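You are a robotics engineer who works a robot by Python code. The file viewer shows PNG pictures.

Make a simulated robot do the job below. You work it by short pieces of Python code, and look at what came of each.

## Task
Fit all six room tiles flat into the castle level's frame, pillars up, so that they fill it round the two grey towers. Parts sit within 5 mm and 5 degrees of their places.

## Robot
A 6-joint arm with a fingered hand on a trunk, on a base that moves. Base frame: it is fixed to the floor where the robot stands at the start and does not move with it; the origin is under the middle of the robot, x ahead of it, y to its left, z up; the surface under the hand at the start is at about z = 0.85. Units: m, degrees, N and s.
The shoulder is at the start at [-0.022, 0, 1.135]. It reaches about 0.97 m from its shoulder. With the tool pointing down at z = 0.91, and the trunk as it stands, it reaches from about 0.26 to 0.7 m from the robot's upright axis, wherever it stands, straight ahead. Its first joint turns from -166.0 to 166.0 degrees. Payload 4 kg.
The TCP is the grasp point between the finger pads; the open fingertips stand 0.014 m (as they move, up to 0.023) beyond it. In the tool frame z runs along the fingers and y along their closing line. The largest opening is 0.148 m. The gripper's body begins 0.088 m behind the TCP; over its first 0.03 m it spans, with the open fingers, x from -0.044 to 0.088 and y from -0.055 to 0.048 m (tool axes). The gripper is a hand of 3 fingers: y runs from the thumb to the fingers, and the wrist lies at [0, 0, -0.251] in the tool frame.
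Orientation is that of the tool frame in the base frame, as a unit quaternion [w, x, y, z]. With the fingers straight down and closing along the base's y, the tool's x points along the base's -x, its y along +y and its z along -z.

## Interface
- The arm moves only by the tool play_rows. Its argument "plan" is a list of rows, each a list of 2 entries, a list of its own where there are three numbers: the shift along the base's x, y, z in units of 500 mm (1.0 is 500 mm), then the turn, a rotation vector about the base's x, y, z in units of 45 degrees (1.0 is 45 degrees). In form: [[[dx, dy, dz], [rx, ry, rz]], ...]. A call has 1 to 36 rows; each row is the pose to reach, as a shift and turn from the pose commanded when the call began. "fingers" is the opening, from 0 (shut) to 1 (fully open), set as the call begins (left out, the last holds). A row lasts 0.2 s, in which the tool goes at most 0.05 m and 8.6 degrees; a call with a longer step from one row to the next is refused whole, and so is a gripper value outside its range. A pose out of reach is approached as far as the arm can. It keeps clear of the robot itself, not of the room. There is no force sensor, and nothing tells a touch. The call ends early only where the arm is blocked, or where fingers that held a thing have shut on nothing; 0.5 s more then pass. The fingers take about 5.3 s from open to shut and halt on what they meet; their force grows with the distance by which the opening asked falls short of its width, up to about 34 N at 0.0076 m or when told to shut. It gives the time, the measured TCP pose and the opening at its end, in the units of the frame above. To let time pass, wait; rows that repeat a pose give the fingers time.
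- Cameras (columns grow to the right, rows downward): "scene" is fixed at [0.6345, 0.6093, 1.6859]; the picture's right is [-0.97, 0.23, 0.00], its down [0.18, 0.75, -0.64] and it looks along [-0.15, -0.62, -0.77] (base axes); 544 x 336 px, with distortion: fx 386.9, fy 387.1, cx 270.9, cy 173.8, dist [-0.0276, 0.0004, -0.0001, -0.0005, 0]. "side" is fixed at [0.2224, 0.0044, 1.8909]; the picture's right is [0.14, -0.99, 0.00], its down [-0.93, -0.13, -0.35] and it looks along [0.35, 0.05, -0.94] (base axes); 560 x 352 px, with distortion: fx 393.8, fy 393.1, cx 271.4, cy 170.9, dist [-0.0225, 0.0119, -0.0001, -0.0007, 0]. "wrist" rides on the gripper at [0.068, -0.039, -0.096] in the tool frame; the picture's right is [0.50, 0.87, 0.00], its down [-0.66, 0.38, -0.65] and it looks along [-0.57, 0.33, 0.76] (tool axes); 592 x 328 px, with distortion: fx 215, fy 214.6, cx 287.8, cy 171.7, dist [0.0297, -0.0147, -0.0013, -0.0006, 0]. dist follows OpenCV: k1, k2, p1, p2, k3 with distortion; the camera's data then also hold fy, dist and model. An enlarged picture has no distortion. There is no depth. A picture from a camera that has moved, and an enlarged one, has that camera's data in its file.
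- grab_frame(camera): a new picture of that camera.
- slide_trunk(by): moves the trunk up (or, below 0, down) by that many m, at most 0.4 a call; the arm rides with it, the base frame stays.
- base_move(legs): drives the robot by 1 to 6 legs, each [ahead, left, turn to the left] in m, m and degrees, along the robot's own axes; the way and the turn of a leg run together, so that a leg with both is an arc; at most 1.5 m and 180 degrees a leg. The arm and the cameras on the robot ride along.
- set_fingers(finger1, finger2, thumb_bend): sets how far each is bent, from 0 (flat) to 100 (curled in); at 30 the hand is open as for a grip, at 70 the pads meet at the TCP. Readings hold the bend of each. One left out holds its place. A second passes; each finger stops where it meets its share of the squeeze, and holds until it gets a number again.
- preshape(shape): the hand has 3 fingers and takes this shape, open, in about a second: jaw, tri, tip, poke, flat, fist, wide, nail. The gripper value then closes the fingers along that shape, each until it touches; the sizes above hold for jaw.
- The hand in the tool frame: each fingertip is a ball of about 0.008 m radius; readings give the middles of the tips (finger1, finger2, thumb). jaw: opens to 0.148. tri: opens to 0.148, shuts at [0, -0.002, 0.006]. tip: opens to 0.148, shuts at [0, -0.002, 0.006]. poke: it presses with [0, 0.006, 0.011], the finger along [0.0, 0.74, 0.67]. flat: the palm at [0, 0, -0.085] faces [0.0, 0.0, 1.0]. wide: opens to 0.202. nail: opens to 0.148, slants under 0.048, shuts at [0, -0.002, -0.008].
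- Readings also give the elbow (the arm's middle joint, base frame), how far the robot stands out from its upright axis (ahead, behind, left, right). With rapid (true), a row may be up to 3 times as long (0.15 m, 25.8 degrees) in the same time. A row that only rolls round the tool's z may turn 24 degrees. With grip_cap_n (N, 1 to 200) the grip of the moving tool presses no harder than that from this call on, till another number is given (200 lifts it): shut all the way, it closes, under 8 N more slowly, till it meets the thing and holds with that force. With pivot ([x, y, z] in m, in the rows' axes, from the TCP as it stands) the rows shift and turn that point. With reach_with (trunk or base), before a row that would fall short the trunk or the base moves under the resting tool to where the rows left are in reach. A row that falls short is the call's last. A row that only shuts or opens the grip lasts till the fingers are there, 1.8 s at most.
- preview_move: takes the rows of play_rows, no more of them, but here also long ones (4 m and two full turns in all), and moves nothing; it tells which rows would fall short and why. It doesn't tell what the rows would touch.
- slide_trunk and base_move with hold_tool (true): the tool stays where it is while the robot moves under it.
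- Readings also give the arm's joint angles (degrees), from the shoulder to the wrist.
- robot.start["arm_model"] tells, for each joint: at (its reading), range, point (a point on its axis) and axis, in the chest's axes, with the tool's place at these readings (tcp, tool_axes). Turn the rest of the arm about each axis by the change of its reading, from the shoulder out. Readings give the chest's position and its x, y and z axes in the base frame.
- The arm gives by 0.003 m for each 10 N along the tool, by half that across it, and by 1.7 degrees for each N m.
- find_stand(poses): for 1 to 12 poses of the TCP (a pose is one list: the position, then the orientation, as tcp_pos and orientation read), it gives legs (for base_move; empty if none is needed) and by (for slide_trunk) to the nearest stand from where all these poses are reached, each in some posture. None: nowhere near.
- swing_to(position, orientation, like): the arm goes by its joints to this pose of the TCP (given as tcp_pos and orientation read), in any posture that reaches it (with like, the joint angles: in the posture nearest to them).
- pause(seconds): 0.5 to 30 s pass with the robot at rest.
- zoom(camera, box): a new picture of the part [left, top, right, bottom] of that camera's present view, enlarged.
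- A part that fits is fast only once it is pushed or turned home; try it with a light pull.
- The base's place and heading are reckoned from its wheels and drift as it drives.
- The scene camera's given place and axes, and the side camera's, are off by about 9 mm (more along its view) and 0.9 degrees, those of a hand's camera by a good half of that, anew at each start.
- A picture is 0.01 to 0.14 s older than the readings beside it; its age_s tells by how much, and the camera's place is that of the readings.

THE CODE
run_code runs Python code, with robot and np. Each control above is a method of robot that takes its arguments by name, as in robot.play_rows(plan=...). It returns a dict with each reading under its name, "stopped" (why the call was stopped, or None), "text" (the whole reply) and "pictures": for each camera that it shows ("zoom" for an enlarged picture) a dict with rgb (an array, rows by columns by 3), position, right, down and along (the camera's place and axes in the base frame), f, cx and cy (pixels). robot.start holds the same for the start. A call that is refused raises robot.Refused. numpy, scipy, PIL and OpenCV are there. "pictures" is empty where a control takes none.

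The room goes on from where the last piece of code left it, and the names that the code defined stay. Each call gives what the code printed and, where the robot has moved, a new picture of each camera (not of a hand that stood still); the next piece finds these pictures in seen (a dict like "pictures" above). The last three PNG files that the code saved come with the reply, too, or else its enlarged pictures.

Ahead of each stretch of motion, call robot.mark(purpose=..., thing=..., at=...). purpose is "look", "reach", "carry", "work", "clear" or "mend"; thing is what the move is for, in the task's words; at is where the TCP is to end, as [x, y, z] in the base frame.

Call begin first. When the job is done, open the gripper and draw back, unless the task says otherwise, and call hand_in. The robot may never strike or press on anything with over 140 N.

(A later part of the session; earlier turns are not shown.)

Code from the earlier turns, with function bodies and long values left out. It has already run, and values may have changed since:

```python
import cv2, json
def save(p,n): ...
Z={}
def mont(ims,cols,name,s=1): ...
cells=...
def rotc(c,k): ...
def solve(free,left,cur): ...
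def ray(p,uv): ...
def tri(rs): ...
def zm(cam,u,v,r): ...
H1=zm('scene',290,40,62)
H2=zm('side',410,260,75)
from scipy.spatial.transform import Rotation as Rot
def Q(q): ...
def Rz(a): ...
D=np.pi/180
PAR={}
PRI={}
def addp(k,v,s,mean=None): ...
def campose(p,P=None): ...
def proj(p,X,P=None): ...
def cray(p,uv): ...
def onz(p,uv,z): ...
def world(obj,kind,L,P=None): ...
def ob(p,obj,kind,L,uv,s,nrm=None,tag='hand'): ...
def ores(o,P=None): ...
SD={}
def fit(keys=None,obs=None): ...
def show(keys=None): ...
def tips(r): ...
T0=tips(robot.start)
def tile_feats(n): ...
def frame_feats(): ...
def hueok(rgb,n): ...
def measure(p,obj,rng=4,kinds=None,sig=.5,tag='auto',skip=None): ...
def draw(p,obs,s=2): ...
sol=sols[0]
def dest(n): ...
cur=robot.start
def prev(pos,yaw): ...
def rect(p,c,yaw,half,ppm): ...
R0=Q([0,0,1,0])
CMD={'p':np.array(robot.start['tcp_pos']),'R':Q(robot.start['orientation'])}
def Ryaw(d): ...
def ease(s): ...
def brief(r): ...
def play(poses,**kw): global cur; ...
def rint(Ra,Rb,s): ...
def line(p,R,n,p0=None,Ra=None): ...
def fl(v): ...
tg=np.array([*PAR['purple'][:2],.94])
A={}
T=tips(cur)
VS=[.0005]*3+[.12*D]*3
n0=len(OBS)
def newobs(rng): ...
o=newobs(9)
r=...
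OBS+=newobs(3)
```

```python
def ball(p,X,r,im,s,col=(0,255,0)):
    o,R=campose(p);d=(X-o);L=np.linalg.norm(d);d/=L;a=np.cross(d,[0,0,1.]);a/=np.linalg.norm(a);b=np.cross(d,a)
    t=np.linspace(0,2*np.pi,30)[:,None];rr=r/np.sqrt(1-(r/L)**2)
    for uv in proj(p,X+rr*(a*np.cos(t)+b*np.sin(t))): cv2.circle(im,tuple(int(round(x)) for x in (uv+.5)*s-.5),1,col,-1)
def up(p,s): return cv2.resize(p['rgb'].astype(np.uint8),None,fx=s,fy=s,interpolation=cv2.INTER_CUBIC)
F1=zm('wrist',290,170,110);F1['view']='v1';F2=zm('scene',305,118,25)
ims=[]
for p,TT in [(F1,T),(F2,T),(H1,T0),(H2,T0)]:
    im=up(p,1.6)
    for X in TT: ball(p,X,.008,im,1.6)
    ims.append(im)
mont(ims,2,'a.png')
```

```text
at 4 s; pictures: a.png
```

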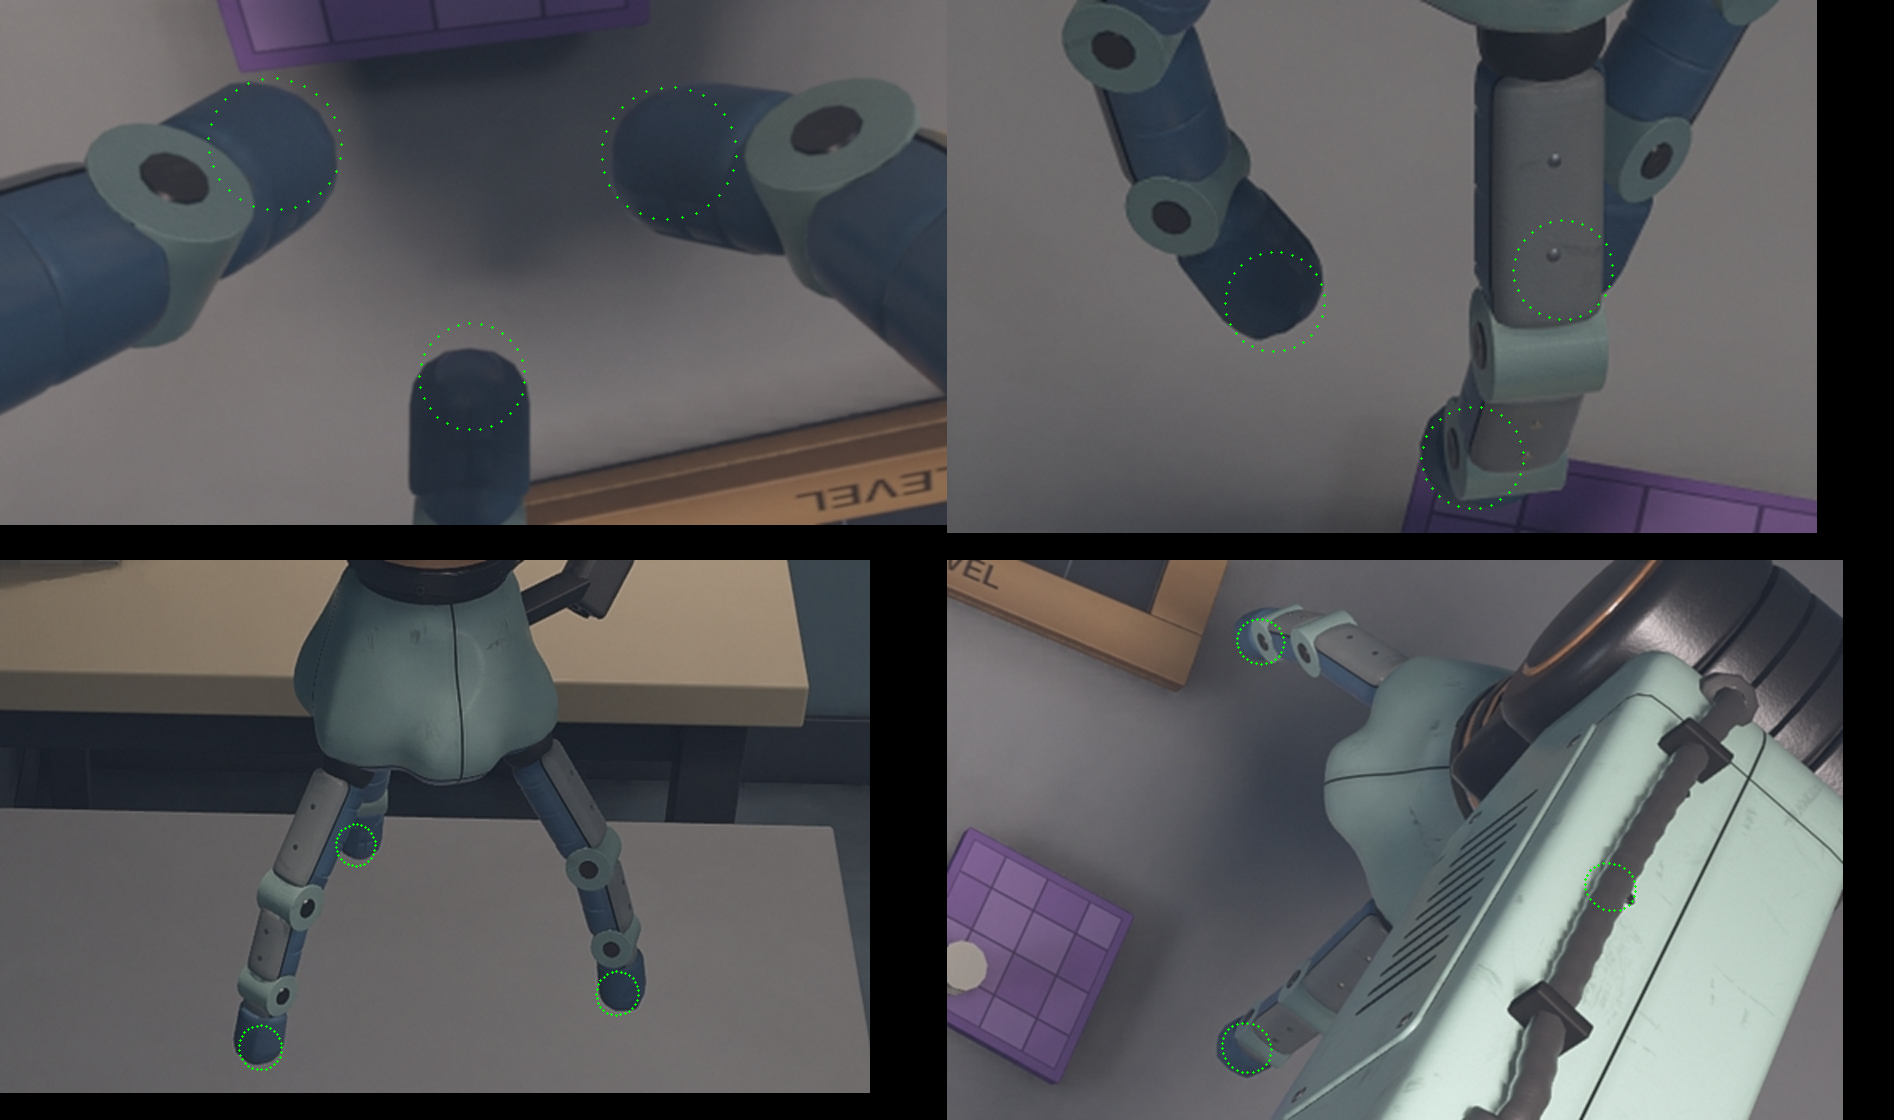

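```python
def arc(p1,R1,n,zmid=None,a=(0,.7),up_=(0,.3),dn=(.55,1),yaw=None,via=None):
    p0,Ra=CMD['p'].copy(),CMD['R'];p1=np.array(p1);zmid=p0[2] if zmid is None else zmid;out=[]
    for k in range(1,n+1):
        s=k/n;h=ease((s-a[0])/(a[1]-a[0]));p=p0+(p1-p0)*h
        if via is not None: p[:2]+=np.array(via)*4*h*(1-h)
        p[2]=p0[2]+(zmid-p0[2])*ease((s-up_[0])/(up_[1]-up_[0]))+(p1[2]-zmid)*ease((s-dn[0])/(dn[1]-dn[0]))
        if yaw is None: R=rint(Ra,R1,h)
        else: R=Rot.from_rotvec([0,0,yaw*D*h])*rint(Ra,Rot.from_rotvec([0,0,-yaw*D])*R1,h)
        out.append((p,R))
    return out
def rerr(): return Q(cur['orientation'])*CMD['R'].inv()
tg=[*PAR['purple_1'][:2],.8895]
robot.mark(purpose='reach',thing='purple room tile',at=fl(tg))
r=play(arc(tg,rerr().inv()*Ryaw(-72.4),11,a=(0,.55),dn=(.35,1)))
VN=[1]
def wview(boxes):
    VN[0]+=1;v='v%d'%VN[0];addp(v,[0]*6,VS);ps=[]
    for b in boxes: p=zm('wrist',*b);p['view']=v;ps.append(p)
    return v,ps
v,ps=wview([(296,150,170)])
ps.append(zm('scene',322,138,45))
mont([p['rgb'] for p in ps],2,'a.png',1.5)
```

```text
stopped None t 6.0 tcp [0.2904, -0.1099, 0.8895] err mm [ 1.  -0.9  0. ] rot err [-0.28  0.03 -0.04] w 0.0392
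  tips [[0.0238, 0.0139, 0.0054], [-0.0235, 0.014, 0.0063], [-0.0001, -0.0279, 0.0066]] j [19.5, 17.8, 0.0, 138.4, 8.0, 16.9, -44.5] base [-0.0018, -0.0018, -0.0] chest [-0.0509, 0.0007, 1.1385]
at 6 s; pictures: scene, wrist, side, a.png
```

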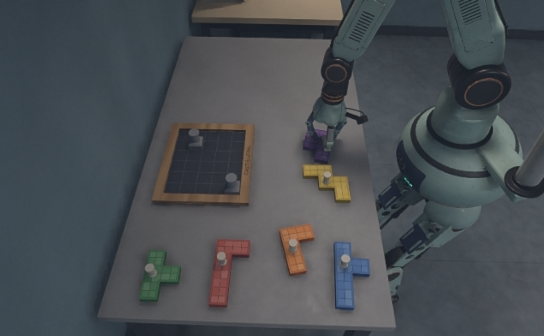

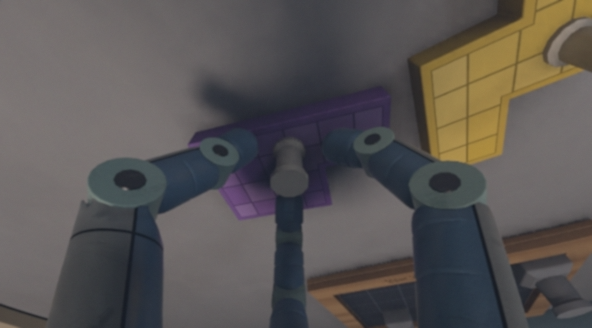

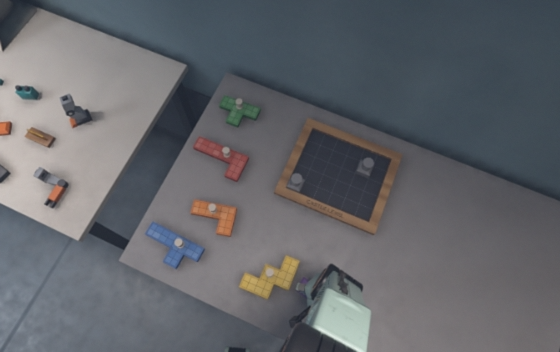

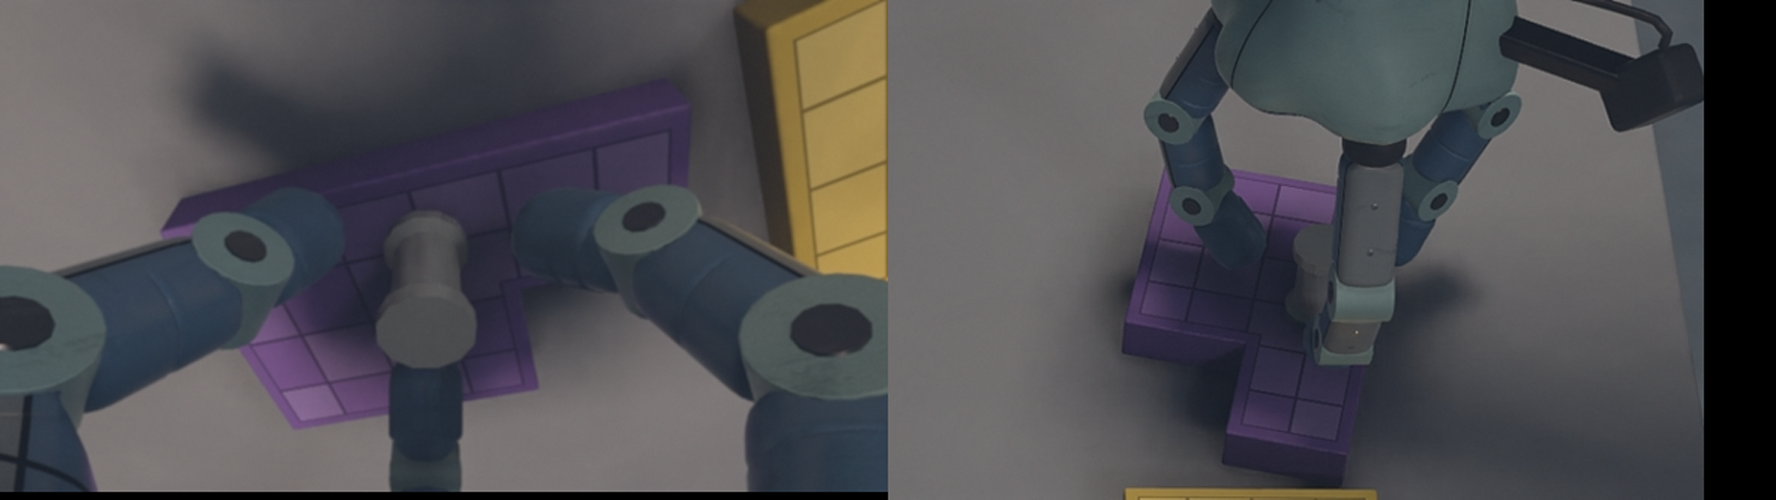

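```python
def caps():
    R=Q(cur['orientation']);t=np.array(cur['tcp_pos']);pts=[]
    for f in cur['fingertips']:
        r=np.hypot(f[0],f[1]);u=np.array([f[0],f[1]])/r
        K=np.array([[*(u*a),z] for a,z in [(r,.005),(r+.015,-.013),(.039+.57*r,-.045),(.035,-.09)]])
        for a,b in zip(K[:-1],K[1:]): pts+=[a+(b-a)*s for s in np.linspace(0,1,8)]
    return t+R.apply(np.array(pts))
def mkskip(occ=()):
    C=caps()
    for n in occ: C=np.vstack([C,np.linspace(world(n,'grid',[0,0,0,0])[0]+[0,0,.008],world(n,'pil',[0,0,0,0])[0],4)])
    inv={}
    for n in occ:
        W=world(n,'grid',[[0,0,0,0],[1,0,0,0],[0,1,0,0]]);inv[n]=(W[0],(W[1:]-W[0])/PAR['p'][0]**2)
    def skip(o,X,obj):
        d=X-o;L=np.linalg.norm(d);d/=L;s=np.clip((C-o)@d,0,L)
        if (np.linalg.norm(C-o-s[:,None]*d,axis=1)<.0108).any(): return True
        for n,(c,B) in inv.items():
            if n==obj: continue
            for dz in (0,-.007,-.014):
                if c[2]+dz<X[2]+.001: continue
                q=B@(o+d*(c[2]+dz-o[2])/d[2]-c)
                if (abs(np.array(cells[n.split('_')[0]])-q).max(1)<.56).any(): return True
        return False
    return skip
GRID=[(u,v,105) for v in (58,164,270) for u in (105,296,487)]
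def meas_all(ps,objs,rng,tag,kinds=('grid','rim','floor','out','in')):
    sk=mkskip([o for o in objs if not o.startswith('frame')])
    return [x for p in ps for o in objs for x in measure(p,o,rng,kinds=kinds,tag=tag,skip=sk)]
def stat(o):
    S={}
    for x in o: S.setdefault((x['p']['cam'],x['obj']),[]).extend(abs(ores(x)))
    print(' | '.join('%s %s n=%d med %.2f in %d'%(*k,len(v),np.median(v),(np.array(v)<1).sum()) for k,v in S.items()))
def track(ps,objs,keys,tag,rngs=(12,6,3)):
    for rng in rngs:
        o=meas_all(ps,objs,rng,tag)
        for x in o: x['s']*=max(1,rng/3)**1.3
        fit(keys,o)
    stat(o);return o
def fast_fit(keys=None):
    # Gauss-Newton with per-observation Jacobians
    keys=keys or list(PAR);sz=np.cumsum([0]+[len(PAR[k]) for k in keys]);ix={k:np.arange(sz[i],sz[i+1]) for i,k in enumerate(keys)}
    for it in range(8):
        H=np.diag(np.concatenate([1/PRI[k][1]**2 for k in keys]));g=np.concatenate([(PAR[k]-PRI[k][0])/PRI[k][1]**2 for k in keys])
        for o in OBS:
            ks=[o['p']['cam'],'f_'+o['p']['cam'],o['p'].get('view'),o['obj'],'p','zt']+{'top':['g'],'rim':['rim'],'bot':['g','th'],'pil':['hp'],'floor':['zf'],'in':['mi','zr'],'out':['mo','zr'],'tow':['ztow']}.get(o['kind'],[])
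            ks=[k for k in ks if k in ix]
            if not ks: continue
            r=ores(o)/o['s'];w=1/(1+r*r);J=[]
            for k in ks:
                for j in range(len(PAR[k])):
                    P=dict(PAR);P[k]=PAR[k].copy();P[k][j]+=1e-6;J.append((ores(o,P)/o['s']-r)/1e-6)
            J=np.array(J);I=np.concatenate([ix[k] for k in ks]);H[np.ix_(I,I)]+=(J*w)@J.T;g[I]+=(J*w)@r
        dx=-np.linalg.solve(H,g)
        for k in keys: PAR[k]=PAR[k]+dx[ix[k]]
        if abs(dx).max()<2e-5: break
    sd=np.sqrt(np.diag(np.linalg.inv(H)));SD.update({k:sd[ix[k]] for k in keys})
import time;t0=time.time()
v,ps=wview(GRID)
o=track(ps,['purple_1','yellow','frame'],[v],'B');show([v]);OBS+=o
OBS=[x for x in OBS if x['kind']!='top']
PRI['p']=(np.array([.04]),np.array([.0001]));PRI['g']=(np.array([.0008]),np.array([.0001]))
fast_fit();show();print(time.time()-t0)
def hold(n=1): return [(CMD['p'],CMD['R'])]*n
r=play(hold(1),fingers=0.0)
v,ps=wview([(296,150,170)])
ps.append(zm('scene',322,138,45))
mont([p['rgb'] for p in ps],2,'a.png',1.5)
```

```text
wrist purple_1 n=18 med 0.26 in 18 | wrist yellow n=19 med 0.23 in 18 | wrist frame n=41 med 0.18 in 39
v3 [-0.0004  0.0003 -0.0006 -0.004  -0.0001  0.    ] +- [0.0001 0.0001 0.0001 0.0003 0.0005 0.0004]
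scene [ 0.002   0.0008  0.0023 -0.0062  0.0118  0.0033] +- [0.0026 0.0012 0.0028 0.001  0.0022 0.0025]
side [-0.0024 -0.0013  0.0008  0.0031  0.0053 -0.0004] +- [0.0013 0.0014 0.0031 0.0012 0.0015 0.003 ]
wrist [-0.0003 -0.0042  0.0068  0.0035 -0.0012 -0.006 ] +- [0.0008 0.0011 0.0013 0.0015 0.0024 0.0026]
f_scene [0.0035 0.0011 0.0004] +- [0.0019 0.0008 0.0009]
f_side [-0.0032 -0.0002 -0.001 ] +- [0.0025 0.0008 0.0009]
f_wrist [ 0.0031 -0.0008 -0.0003] +- [0.0015 0.0007 0.0009]
zt [0.8694] +- [0.0016]
p [0.04] +- [0.0001]
g [0.0008] +- [0.0001]
hp [0.029] +- [0.0003]
th [0.0153] +- [0.0004]
rim [0.0048] +- [0.]
zf [0.8622] +- [0.0016]
zr [0.8706] +- [0.0016]
mi [-0.] +- [0.0002]
mo [0.025] +- [0.0001]
ztow [0.915] +- [0.0018]
green [ 0.7935  0.1781 -0.2409] +- [0.0014 0.0015 0.0035]
red [ 0.6364  0.1874 -0.2762] +- [0.0013 0.0011 0.0033]
orange [ 0.4715  0.1936 -0.0487] +- [0.0012 0.0009 0.0034]
blue [ 0.3689  0.2602 -0.3223] +- [0.0014 0.001  0.0034]
yellow [ 0.3285  0.0213 -0.249 ] +- [0.0008 0.0007 0.0033]
purple [ 0.3298 -0.1459 -0.3588] +- [0.0005 0.0006 0.0033]
frame [ 0.4979 -0.2209 -0.2707] +- [0.0006 0.0007 0.0033]
v0 [-0.0002  0.     -0.0001  0.0001  0.0009 -0.    ] +- [0.0005 0.0004 0.0004 0.0012 0.0013 0.0012]
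v1 [ 0.0004 -0.0002  0.0005  0.0027 -0.0008 -0.0007] +- [0.0004 0.0003 0.0003 0.0012 0.0013 0.0013]
purple_1 [ 0.289  -0.1089 -0.4784] +- [0.0006 0.0007 0.0034]
v2 [0. 0. 0. 0. 0. 0.] +- [0.0005 0.0005 0.0005 0.0021 0.0021 0.0021]
v3 [-0.0002  0.0001 -0.0003 -0.0024 -0.0002 -0.0001] +- [0.0004 0.0004 0.0003 0.0012 0.0013 0.0012]
5.826645851135254
stopped None t 7.8 tcp [0.2906, -0.11, 0.8896] err mm [ 1.2 -1.   0.1] rot err [-0.25 -0.13  0.05] w 0.0103
  tips [[0.0107, 0.0063, 0.0058], [-0.0099, 0.0065, 0.0059], [0.0002, -0.0119, 0.0043]] j [19.6, 17.8, 0.0, 138.4, 8.1, 16.9, -44.6] base [-0.0018, -0.0018, -0.0] chest [-0.0509, 0.0007, 1.1385]
at 8 s; pictures: scene, wrist, side, a.png
```

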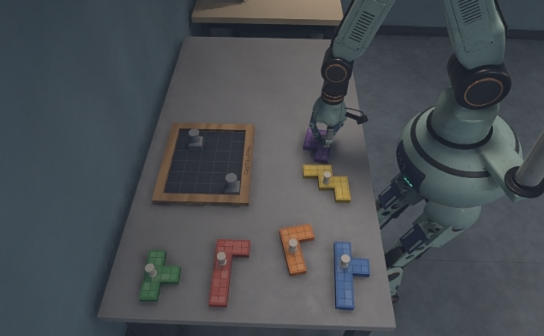

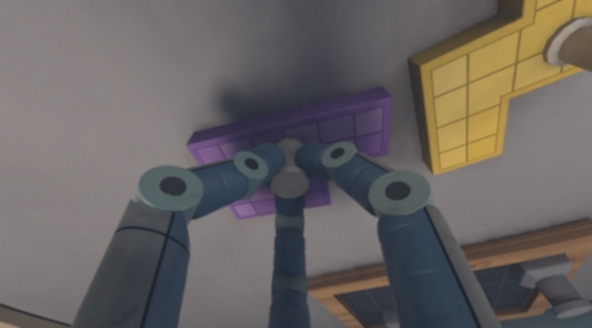

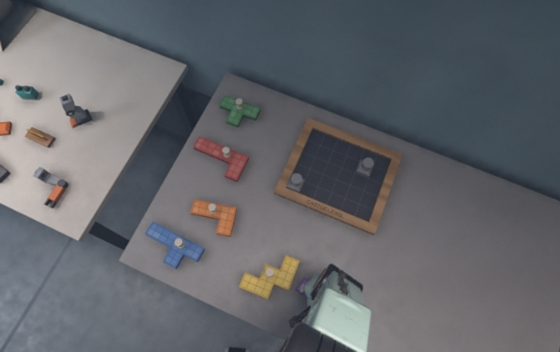

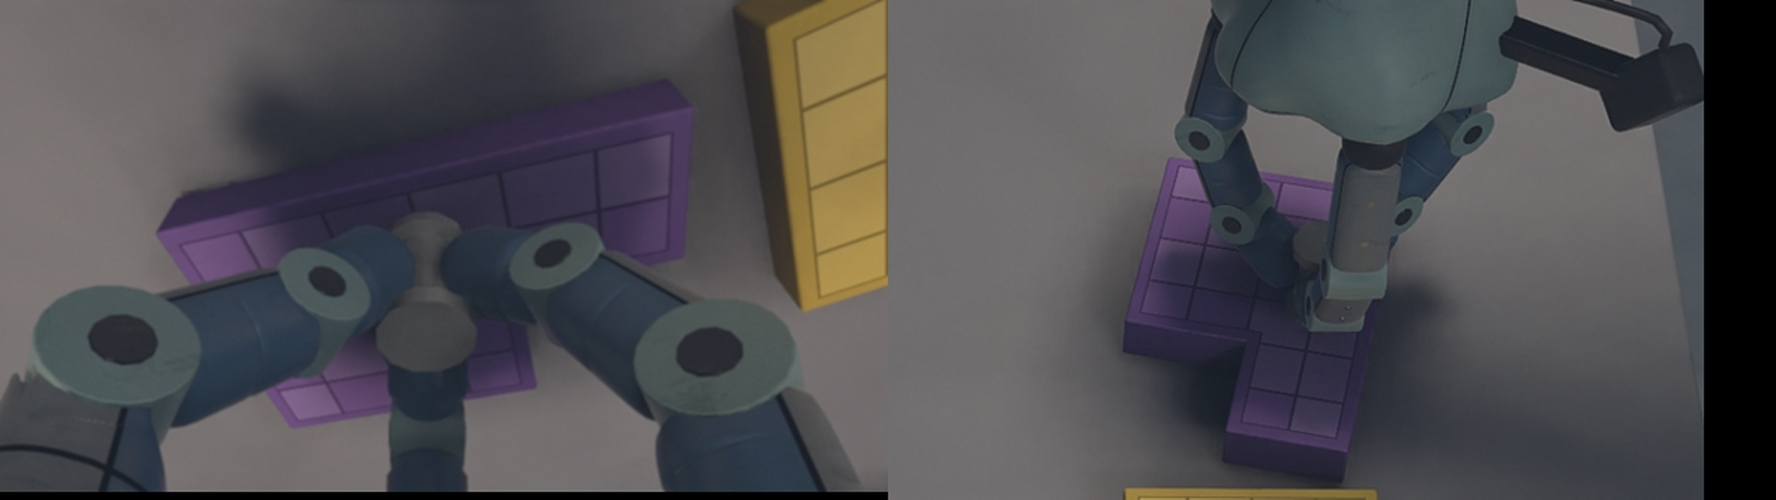

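```python
def getpose(n):
    q=PAR[n]
    if len(q)==3: return np.array([q[0],q[1],PAR['zt'][0]]),Rot.from_rotvec([0,0,q[2]])
    return np.array([q[0],q[1],q[3]]),Rot.from_rotvec([q[4],q[5],0])*Rot.from_rotvec([0,0,q[2]])
def topar(p,R):
    z=R.apply([0,0,1]);ax=np.cross([0,0,1],z);s=np.linalg.norm(ax);rv=ax/max(s,1e-12)*np.arcsin(s)
    return np.array([p[0],p[1],(Rot.from_rotvec(rv).inv()*R).as_rotvec()[2],p[2],rv[0],rv[1]])
def setpose(n,p,R): addp(n,topar(p,R),[.004,.004,.06,.004,.06,.06])
CAMT={}
def toolpose(p=None):
    # the camera's given axes carry more digits than the quaternion
    if p is None: return np.array(cur['tcp_pos']),Q(cur['orientation'])
    Rc=Rot.from_matrix(np.array([p['right'],p['down'],p['along']]).T)
    if not CAMT: CAMT['R']=Q(cur['orientation']).inv()*Rc
    return np.array(cur['tcp_pos']),Rc*CAMT['R'].inv()
HAND={}
def inhand(n,p):
    t,R=toolpose(p);x,Rx=getpose(n);HAND['p']=R.inv().apply(x-t);HAND['R']=R.inv()*Rx
    print('tile',n,'pos',x,'yaw %.2f tilt'%(PAR[n][2]/D),(PAR[n][4:]/D).round(2),'sd',(SD[n]*[1e3,1e3,1/D,1e3,1/D,1/D]).round(2),'| in tool',(HAND['p']*1000).round(1),'normal',(HAND['R'].apply([0,0,1])[:2]/D).round(2),'yaw %.2f'%(np.arctan2(*HAND['R'].apply([1,0,0])[1::-1])/D))
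v,ps=wview(GRID);sc=zm('scene',322,138,45)
o=track(ps,['yellow','frame'],[v],'x')
setpose('purple_g',*getpose('purple_1'))
o=track(ps+[sc],['purple_g'],['purple_g'],'x');inhand('purple_g',ps[0])
mont([draw(p,o,1.4) for p in (ps[4],sc)],2,'a.png')
```

```text
wrist yellow n=18 med 0.20 in 18 | wrist frame n=53 med 0.16 in 53
wrist purple_g n=21 med 0.22 in 21 | scene purple_g n=16 med 0.20 in 16
tile purple_g pos [ 0.2888 -0.1089  0.8705] yaw -27.82 tilt [0.45 0.95] sd [0.1  0.14 0.12 0.16 0.15 0.23] | in tool [ 1.7 -1.5 19.1] normal [-0.95  1.23] yaw 135.32
at 8 s; pictures: a.png
```

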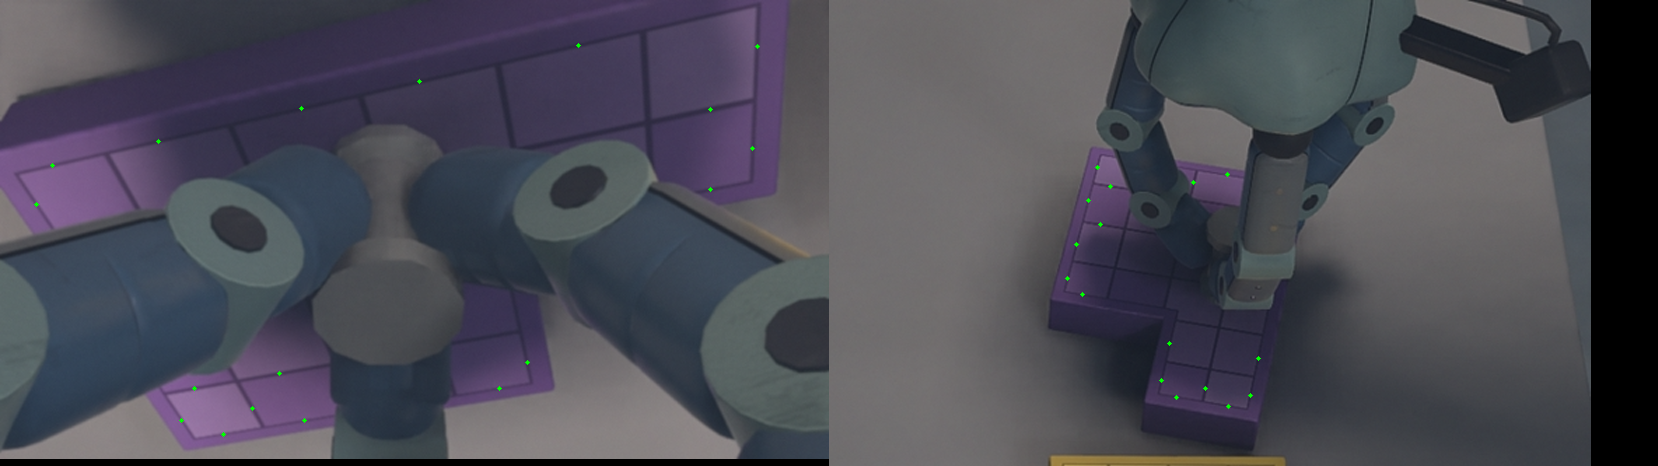

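```python
FR='frame'
def tile_target(n,h,off=(0,0),dyaw=0):
    a=PAR[FR][2]
    x=world(FR,'floor',[sol[n][0][0]+.5,sol[n][0][1]+.5,0,0])[0]+Rz(a)@[off[0],off[1],0]+[0,0,.0153+h]
    return x,Rot.from_rotvec([0,0,a+sol[n][1]*np.pi/2+dyaw*D])
def tool_for(x,Rx):
    R=Rx*HAND['R'].inv();return x-R.apply(HAND['p']),R
def check(poses):
    P=[(CMD['p'],CMD['R'])]+poses
    print('max step',max(np.linalg.norm(a[0]-b[0]) for a,b in zip(P,P[1:])).round(4),max((a[1]*b[1].inv()).magnitude()/D for a,b in zip(P,P[1:])))
p1,R1=tool_for(*tile_target('purple',.012))
poses=arc(p1,R1,30,zmid=.968,a=(.12,.84),up_=(0,.25),dn=(.72,1));check(poses)
robot.mark(purpose='carry',thing='purple room tile',at=fl(p1-[0,0,.012]))
r=play(poses)
def scz(X,r=45,cam='scene'):
    p=dict(robot.start['pictures'][cam],cam=cam);u,v=proj(p,X)[0];return zm(cam,u,v,r)
def predict(n,p):
    t,R=toolpose(p);setpose(n,t+R.apply(HAND['p']),R*HAND['R'])
v,ps=wview(GRID);sc=[scz(p1-[0,0,.02]),zm('scene',205,163,75)]
predict('purple_h',ps[0])
o=track(ps+sc,['frame','purple_h'],[v,'purple_h'],'C');show([v]);inhand('purple_h',ps[0])
mont([draw(p,o,1.4) for p in (ps[1],ps[4],*sc)],2,'a.png')
```

```text
max step 0.0238 7.102612284995139
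stopped None t 14.1 tcp [0.6325, -0.1106, 0.9091] err mm [0.3 0.6 0.4] rot err [-0.11 -0.23 -0.01] w 0.0107
  tips [[0.0103, 0.0056, 0.0046], [-0.0103, 0.0048, 0.0053], [0.0003, -0.0127, 0.0048]] j [10.4, 52.2, 0.0, 59.9, 3.2, 60.8, -131.6] base [-0.0018, -0.0018, -0.0] chest [-0.0509, 0.0007, 1.1385]
wrist frame n=34 med 0.23 in 34 | wrist purple_h n=18 med 0.17 in 18 | scene frame n=118 med 0.27 in 103 | scene purple_h n=42 med 0.20 in 42
v6 [ 0.0002  0.0001 -0.0003 -0.0014 -0.0004  0.0005] +- [0.0002 0.0002 0.0001 0.001  0.0009 0.0006]
tile purple_h pos [ 0.6313 -0.1113  0.8894] yaw 74.23 tilt [0.41 0.39] sd [0.08 0.07 0.1  0.13 0.23 0.12] | in tool [ 1.8 -0.4 19.6] normal [-1.24  0.6 ] yaw 135.52
at 14 s; pictures: scene, wrist, side, a.png
```

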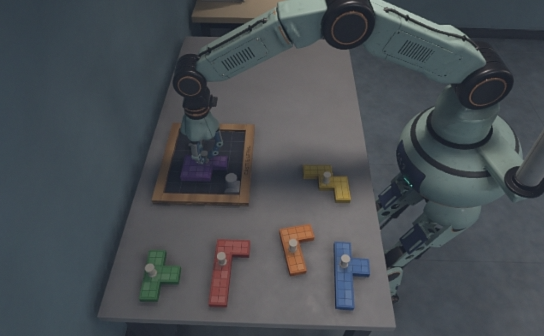

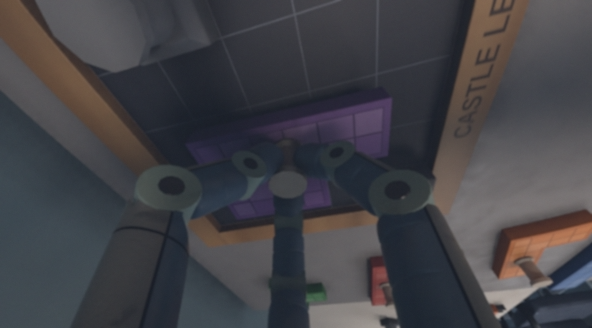

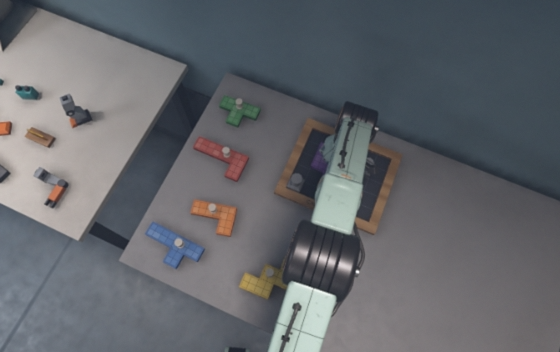

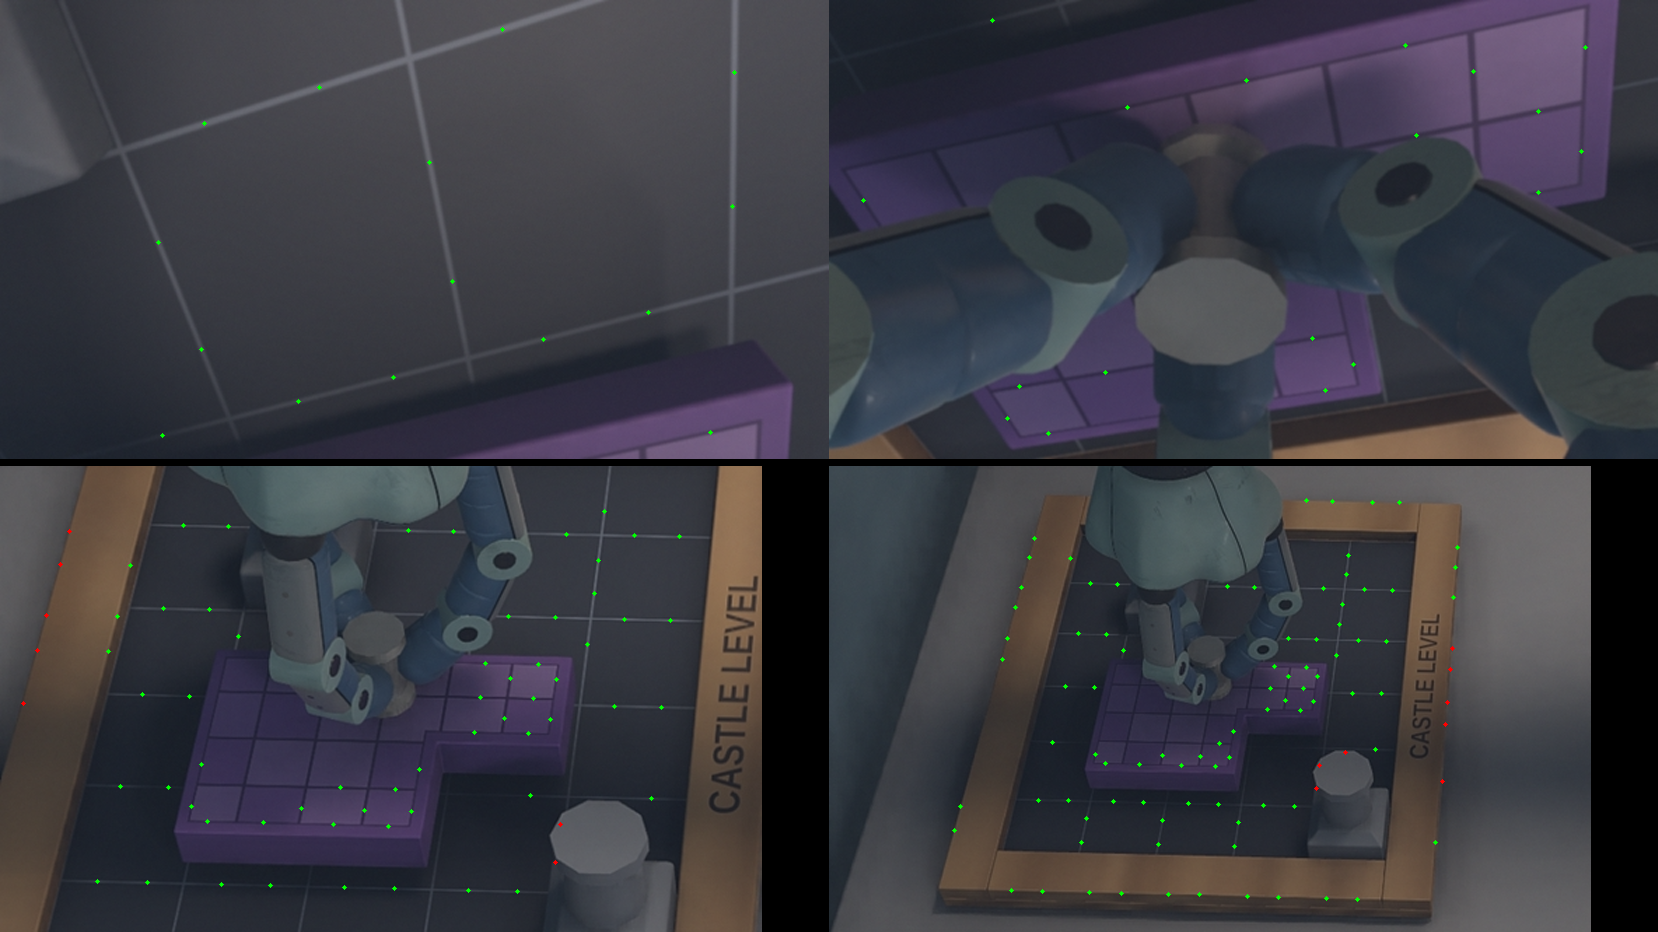

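```python
OBS+=o;fast_fit();show(['wrist','f_wrist','zt','zf','zr','frame','mi',v]);inhand('purple_h',ps[0])
def relerr(k,quiet=False):
    n=k.split('_')[0];x,R=getpose(k);xt,Rt=tile_target(n,0);F=Rz(PAR[FR][2]).T
    e=F@(x-xt)*1000;w=F@(R*Rt.inv()).as_rotvec()/D
    if not quiet: print(k,'off its place (frame axes) mm',e.round(2),'deg',w.round(2))
    return e,w
def corr(k,h,off=(0,0),dyaw=0):
    n=k.split('_')[0];x,R=getpose(k);xt,Rt=tile_target(n,h,off,dyaw);dR=Rt*R.inv();t=np.array(cur['tcp_pos'])
    return CMD['p']+(xt+dR.apply(t-x)-t),dR*CMD['R']
relerr('purple_h')
p1,R1=corr('purple_h',-.0005)
r=play(arc(p1,R1,6,a=(0,.5),dn=(0,1)))
def look(k,others=(),tag='x',pred=True,side=False):
    global v,ps,sc,o
    v,ps=wview(GRID)
    if pred: predict(k,ps[0])
    sc=[scz(getpose(k)[0])]
    o=track(ps+sc,[FR,k,*others],[v,k,*others],tag);inhand(k,ps[0])
    for n in (k,*others): relerr(n)
    mont([draw(p,o,1.4) for p in (ps[4],*sc)],2,'a.png')
look('purple_p')
```

```text
wrist [-0.0001 -0.0042  0.0065  0.0027 -0.0015 -0.0057] +- [0.0006 0.0011 0.0012 0.0014 0.0018 0.002 ]
f_wrist [ 0.004  -0.0009 -0.0001] +- [0.0014 0.0007 0.0009]
zt [0.8695] +- [0.0015]
zf [0.8624] +- [0.0015]
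zr [0.8707] +- [0.0015]
frame [ 0.4978 -0.2208 -0.2711] +- [0.0006 0.0005 0.0023]
mi [0.0001] +- [0.0002]
v6 [ 0.      0.0001 -0.0002 -0.0012 -0.0005  0.0005] +- [0.0004 0.0004 0.0004 0.0013 0.0013 0.0012]
tile purple_h pos [ 0.6314 -0.1112  0.8896] yaw 74.21 tilt [0.43 0.41] sd [0.51 0.59 0.16 1.5  0.23 0.12] | in tool [ 1.7 -0.4 19.5] normal [-1.25  0.58] yaw 135.54
purple_h off its place (frame axes) mm [-0.59  1.37 11.87] deg [ 0.3   0.51 -0.26]
stopped None t 15.5 tcp [0.6314, -0.1131, 0.898] err mm [-0.8 -0.6  1.7] rot err [-0.16  0.17  0.2 ] w 0.0108
  tips [[0.0103, 0.0056, 0.0046], [-0.0103, 0.0048, 0.0053], [0.0003, -0.0127, 0.0048]] j [10.2, 53.2, 0.0, 59.8, 2.6, 59.8, -131.7] base [-0.0018, -0.0018, -0.0] chest [-0.0511, 0.0008, 1.1385]
wrist frame n=31 med 0.20 in 31 | wrist purple_p n=18 med 0.13 in 18 | scene frame n=41 med 0.27 in 37 | scene purple_p n=22 med 0.18 in 22
tile purple_p pos [ 0.6316 -0.1121  0.8782] yaw 74.80 tilt [-0.01  0.14] sd [0.08 0.08 0.09 0.15 0.27 0.13] | in tool [-0.4  0.4 19.8] normal [-0.93  0.76] yaw 135.40
purple_p off its place (frame axes) mm [-0.1   0.59  0.53] deg [-0.04  0.13  0.33]
at 15 s; pictures: scene, wrist, side, a.png
```

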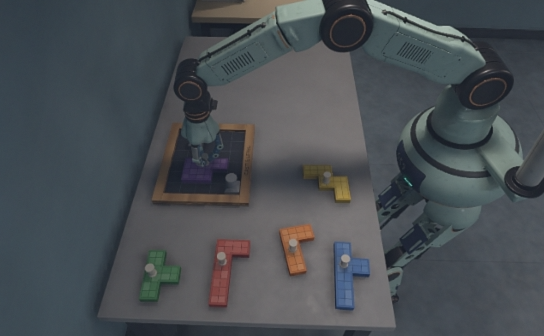

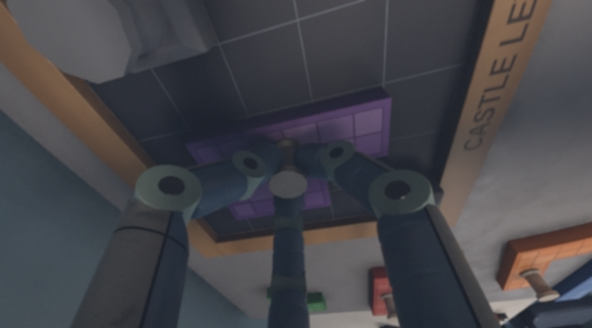

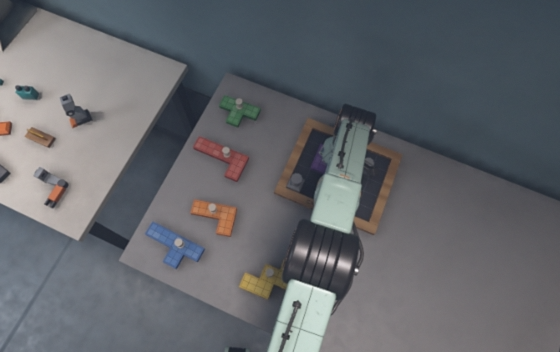

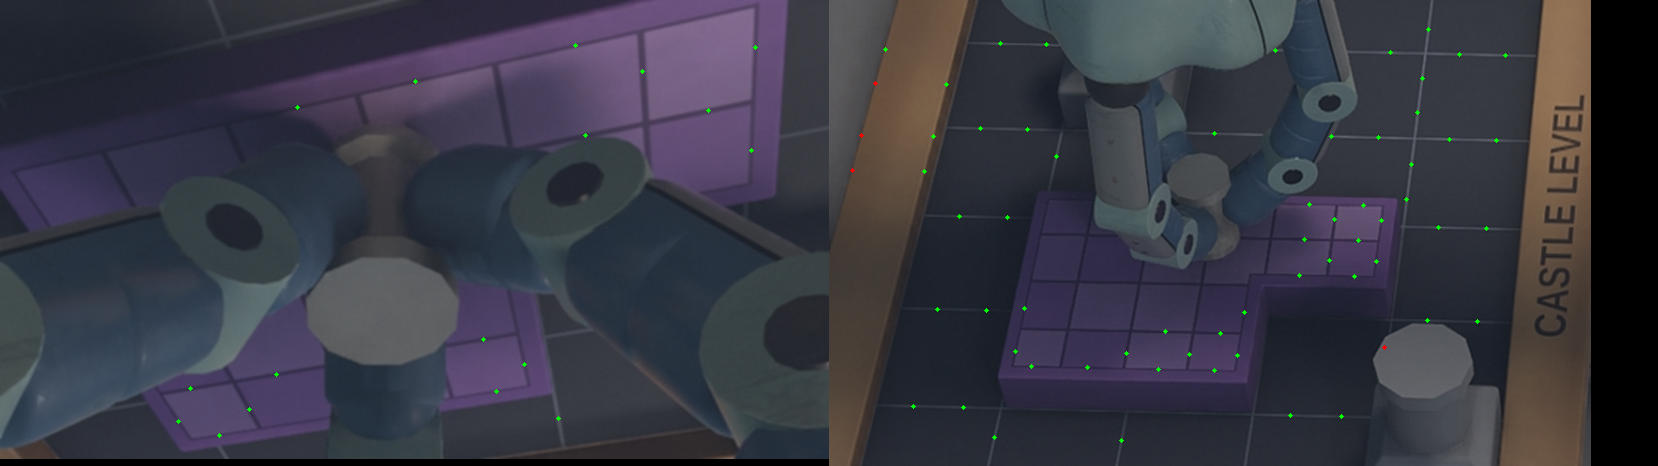

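```python
show([v])
t,R=toolpose(ps[0]);print('cam in tool',R.inv().apply(ps[0]['position']-t))
p1,R1=corr('purple_p',.001)
r=play(line(p1,R1,2))
look('purple_p');show([v])
robot.mark(purpose='clear',thing='purple room tile',at=fl(CMD['p']+[0,0,.06]))
r=play(hold(1),fingers=0.22)
look('purple_p',pred=False);show([v])
```

```text
v7 [-0.      0.0001  0.0003 -0.0005 -0.0002 -0.0003] +- [0.0001 0.0001 0.0001 0.0009 0.0008 0.0005]
cam in tool [ 0.0673 -0.0378 -0.0968]
stopped None t 16.1 tcp [0.6322, -0.1121, 0.8971] err mm [0.1 1.  0.3] rot err [-0.26 -0.2   0.05] w 0.0108
  tips [[0.0103, 0.0056, 0.0046], [-0.0103, 0.0048, 0.0053], [0.0003, -0.0127, 0.0048]] j [10.3, 52.9, 0.0, 60.5, 2.6, 59.0, -131.2] base [-0.0018, -0.0018, -0.0] chest [-0.0509, 0.0007, 1.1385]
wrist frame n=32 med 0.21 in 32 | wrist purple_p n=18 med 0.18 in 18 | scene frame n=40 med 0.18 in 38 | scene purple_p n=24 med 0.16 in 24
tile purple_p pos [ 0.6321 -0.1133  0.8783] yaw 74.22 tilt [-0.02  0.07] sd [0.07 0.07 0.09 0.14 0.26 0.12] | in tool [ 1.1 -1.2 18.7] normal [-1.33  0.51] yaw 135.49
purple_p off its place (frame axes) mm [ 0.69 -0.45  0.65] deg [-0.04  0.06 -0.25]
v8 [0.0011 0.001  0.0004 0.     0.0002 0.0003] +- [0.0001 0.0001 0.0001 0.001  0.0008 0.0005]
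stopped None t 17.3 tcp [0.6335, -0.1138, 0.898] err mm [ 1.4 -0.7  1.2] rot err [-0.26 -0.2   0.05] w 0.0325
  tips [[0.0217, 0.012, 0.0057], [-0.0205, 0.0126, 0.0062], [0.0001, -0.0245, 0.0065]] j [10.3, 52.9, 0.0, 60.5, 2.6, 58.9, -131.3] base [-0.0018, -0.0018, -0.0] chest [-0.0509, 0.0007, 1.1385]
wrist frame n=35 med 0.19 in 35 | wrist purple_p n=18 med 0.18 in 18 | scene frame n=40 med 0.21 in 38 | scene purple_p n=19 med 0.18 in 19
tile purple_p pos [ 0.6322 -0.1134  0.8783] yaw 74.23 tilt [-0.01  0.18] sd [0.08 0.09 0.1  0.16 0.27 0.14] | in tool [ 1.4  0.8 19.7] normal [-1.5   0.42] yaw 135.37
purple_p off its place (frame axes) mm [ 0.75 -0.53  0.63] deg [-0.06  0.17 -0.24]
v9 [ 0.0009 -0.0009 -0.      0.0019  0.0018 -0.0005] +- [0.0001 0.0001 0.0001 0.0008 0.0008 0.0005]
at 17 s; pictures: scene, wrist, side, a.png
```

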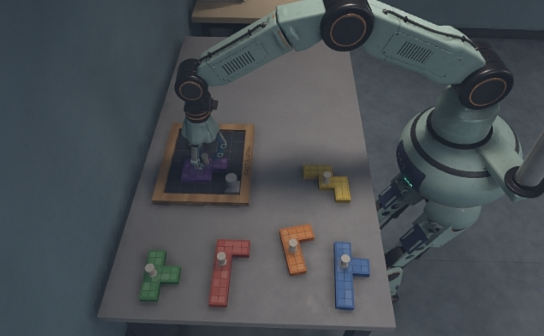

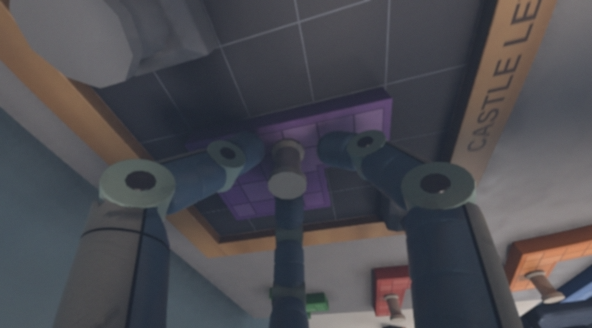

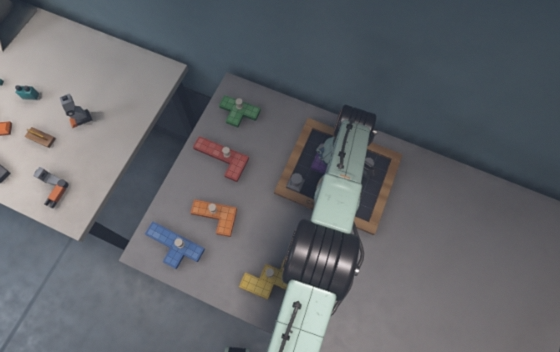

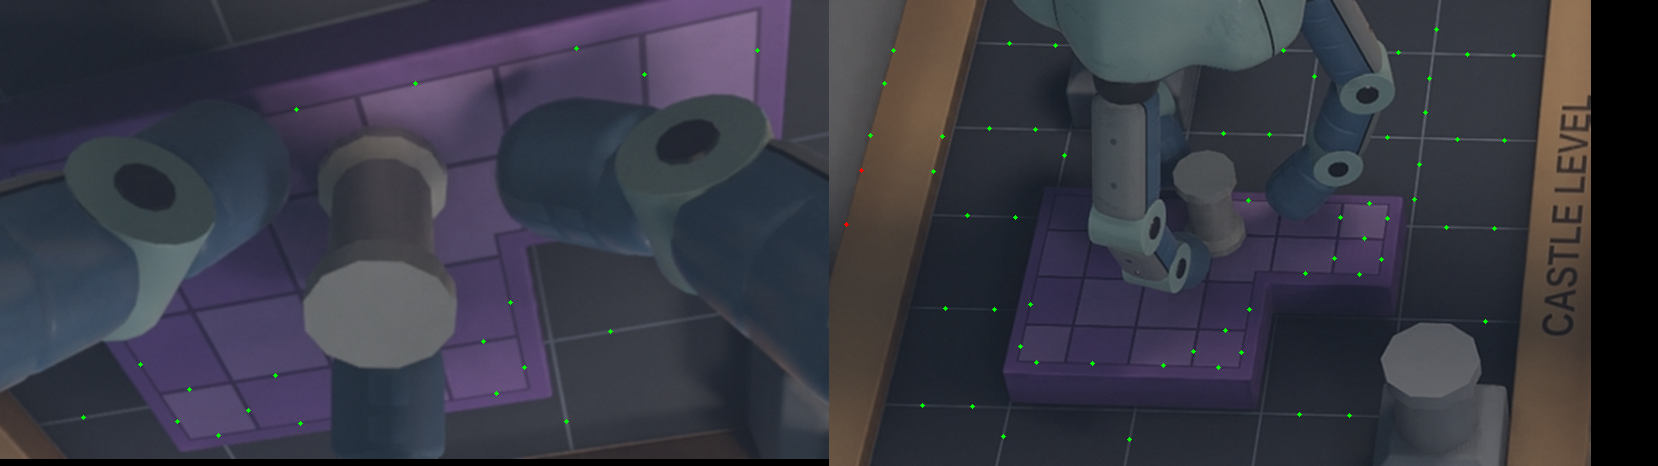

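```python
VS=[.0007]*3+[.1*D]*3
for k in PAR:
    if k[0]=='v': PRI[k]=(np.zeros(6),np.array(VS))
OBS+=o;fast_fit()
TH=.0159
def tile_target(n,h,off=(0,0),dyaw=0):
    a=PAR[FR][2]
    x=world(FR,'floor',[sol[n][0][0]+.5,sol[n][0][1]+.5,0,0])[0]+Rz(a)@[off[0],off[1],0]+[0,0,TH+h]
    return x,Rot.from_rotvec([0,0,a+sol[n][1]*np.pi/2+dyaw*D])
CT=np.array([.068,-.039,-.0972])
def toolpose(p):
    e=PAR[p['view']];Rc=Rot.from_matrix(np.array([p['right'],p['down'],p['along']]).T)
    o=np.array(p['position'])+Rc.apply(e[:3]);R=Rc*Rot.from_rotvec(e[3:])*CAMT['R'].inv()
    return o-R.apply(CT),R
def cmderr(p):
    t,R=toolpose(p);print('seen-cmd mm',((t-CMD['p'])*1000).round(2),'deg',((R*CMD['R'].inv()).as_rotvec()/D).round(2));return t-CMD['p'],R*CMD['R'].inv()
cmderr(ps[0]);inhand('purple_p',ps[0]);show(['wrist','zt','yellow'])
BR=Rot.from_rotvec(np.array([.2,0,-.05])*D)
tg=np.array([*PAR['yellow'][:2],.928])
robot.mark(purpose='clear',thing='purple room tile',at=fl([*CMD['p'][:2],.935]))
poses=arc(tg,BR*Ryaw(30.7),20,zmid=.965,a=(.2,.95),up_=(0,.33),dn=(.7,1));check(poses)
robot.mark(purpose='reach',thing='yellow room tile',at=fl([*tg[:2],.889]))
r=play(poses)
def find(n):
    global v,ps,sc,o
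    v,ps=wview(GRID);k=n+'_s';addp(k,PAR[n],[1,1,10]);sc=[scz(getpose(k)[0],50)]
    o=track(ps+sc,[k,FR],[v,k],'x');print('moved',(PAR[k]-PAR[n])*[1e3,1e3,1/D]);cmderr(ps[0])
    t,R=toolpose(ps[0]);print('pillar from tool mm',((getpose(k)[0]-t)*1000).round(1))
    mont([draw(p,o,1.4) for p in (ps[4],*sc)],2,'a.png')
find('yellow')
```

```text
seen-cmd mm [0.41 0.64 0.26] deg [-0.06 -0.08 -0.08]
tile purple_p pos [ 0.6324 -0.1131  0.8783] yaw 74.23 tilt [0.   0.18] sd [0.58 0.65 0.17 1.39 0.26 0.14] | in tool [ 0.8 -0.7 18.8] normal [-1.4  0.4] yaw 135.42
wrist [ 0.0002 -0.0042  0.0067  0.0029 -0.0011 -0.0059] +- [0.0006 0.001  0.0011 0.0012 0.0018 0.002 ]
zt [0.8694] +- [0.0014]
yellow [ 0.329   0.0217 -0.2493] +- [0.0005 0.0005 0.0025]
max step 0.0331 0.14966149076676447
stopped None t 21.6 tcp [0.3278, 0.0204, 0.9284] err mm [-1.2 -1.3  0.4] rot err [-0.39 -0.17  0.09] w 0.0326
  tips [[0.0217, 0.012, 0.0057], [-0.0205, 0.0126, 0.0062], [0.0001, -0.0245, 0.0065]] j [-3.6, 13.0, 0.0, 134.0, -1.3, 25.8, -115.9] base [-0.0018, -0.0018, -0.0] chest [-0.0509, 0.0007, 1.1385]
wrist yellow_s n=34 med 0.10 in 34 | wrist frame n=10 med 0.08 in 10 | scene yellow_s n=40 med 0.09 in 40
moved [ 0.0715 -0.1584 -0.0054]
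seen-cmd mm [ 0.6  -0.61  1.05] deg [-0.22 -0.12 -0.06]
pillar from tool mm [ -0.5   0.4 -59.6]
at 22 s; pictures: scene, wrist, side, a.png
```

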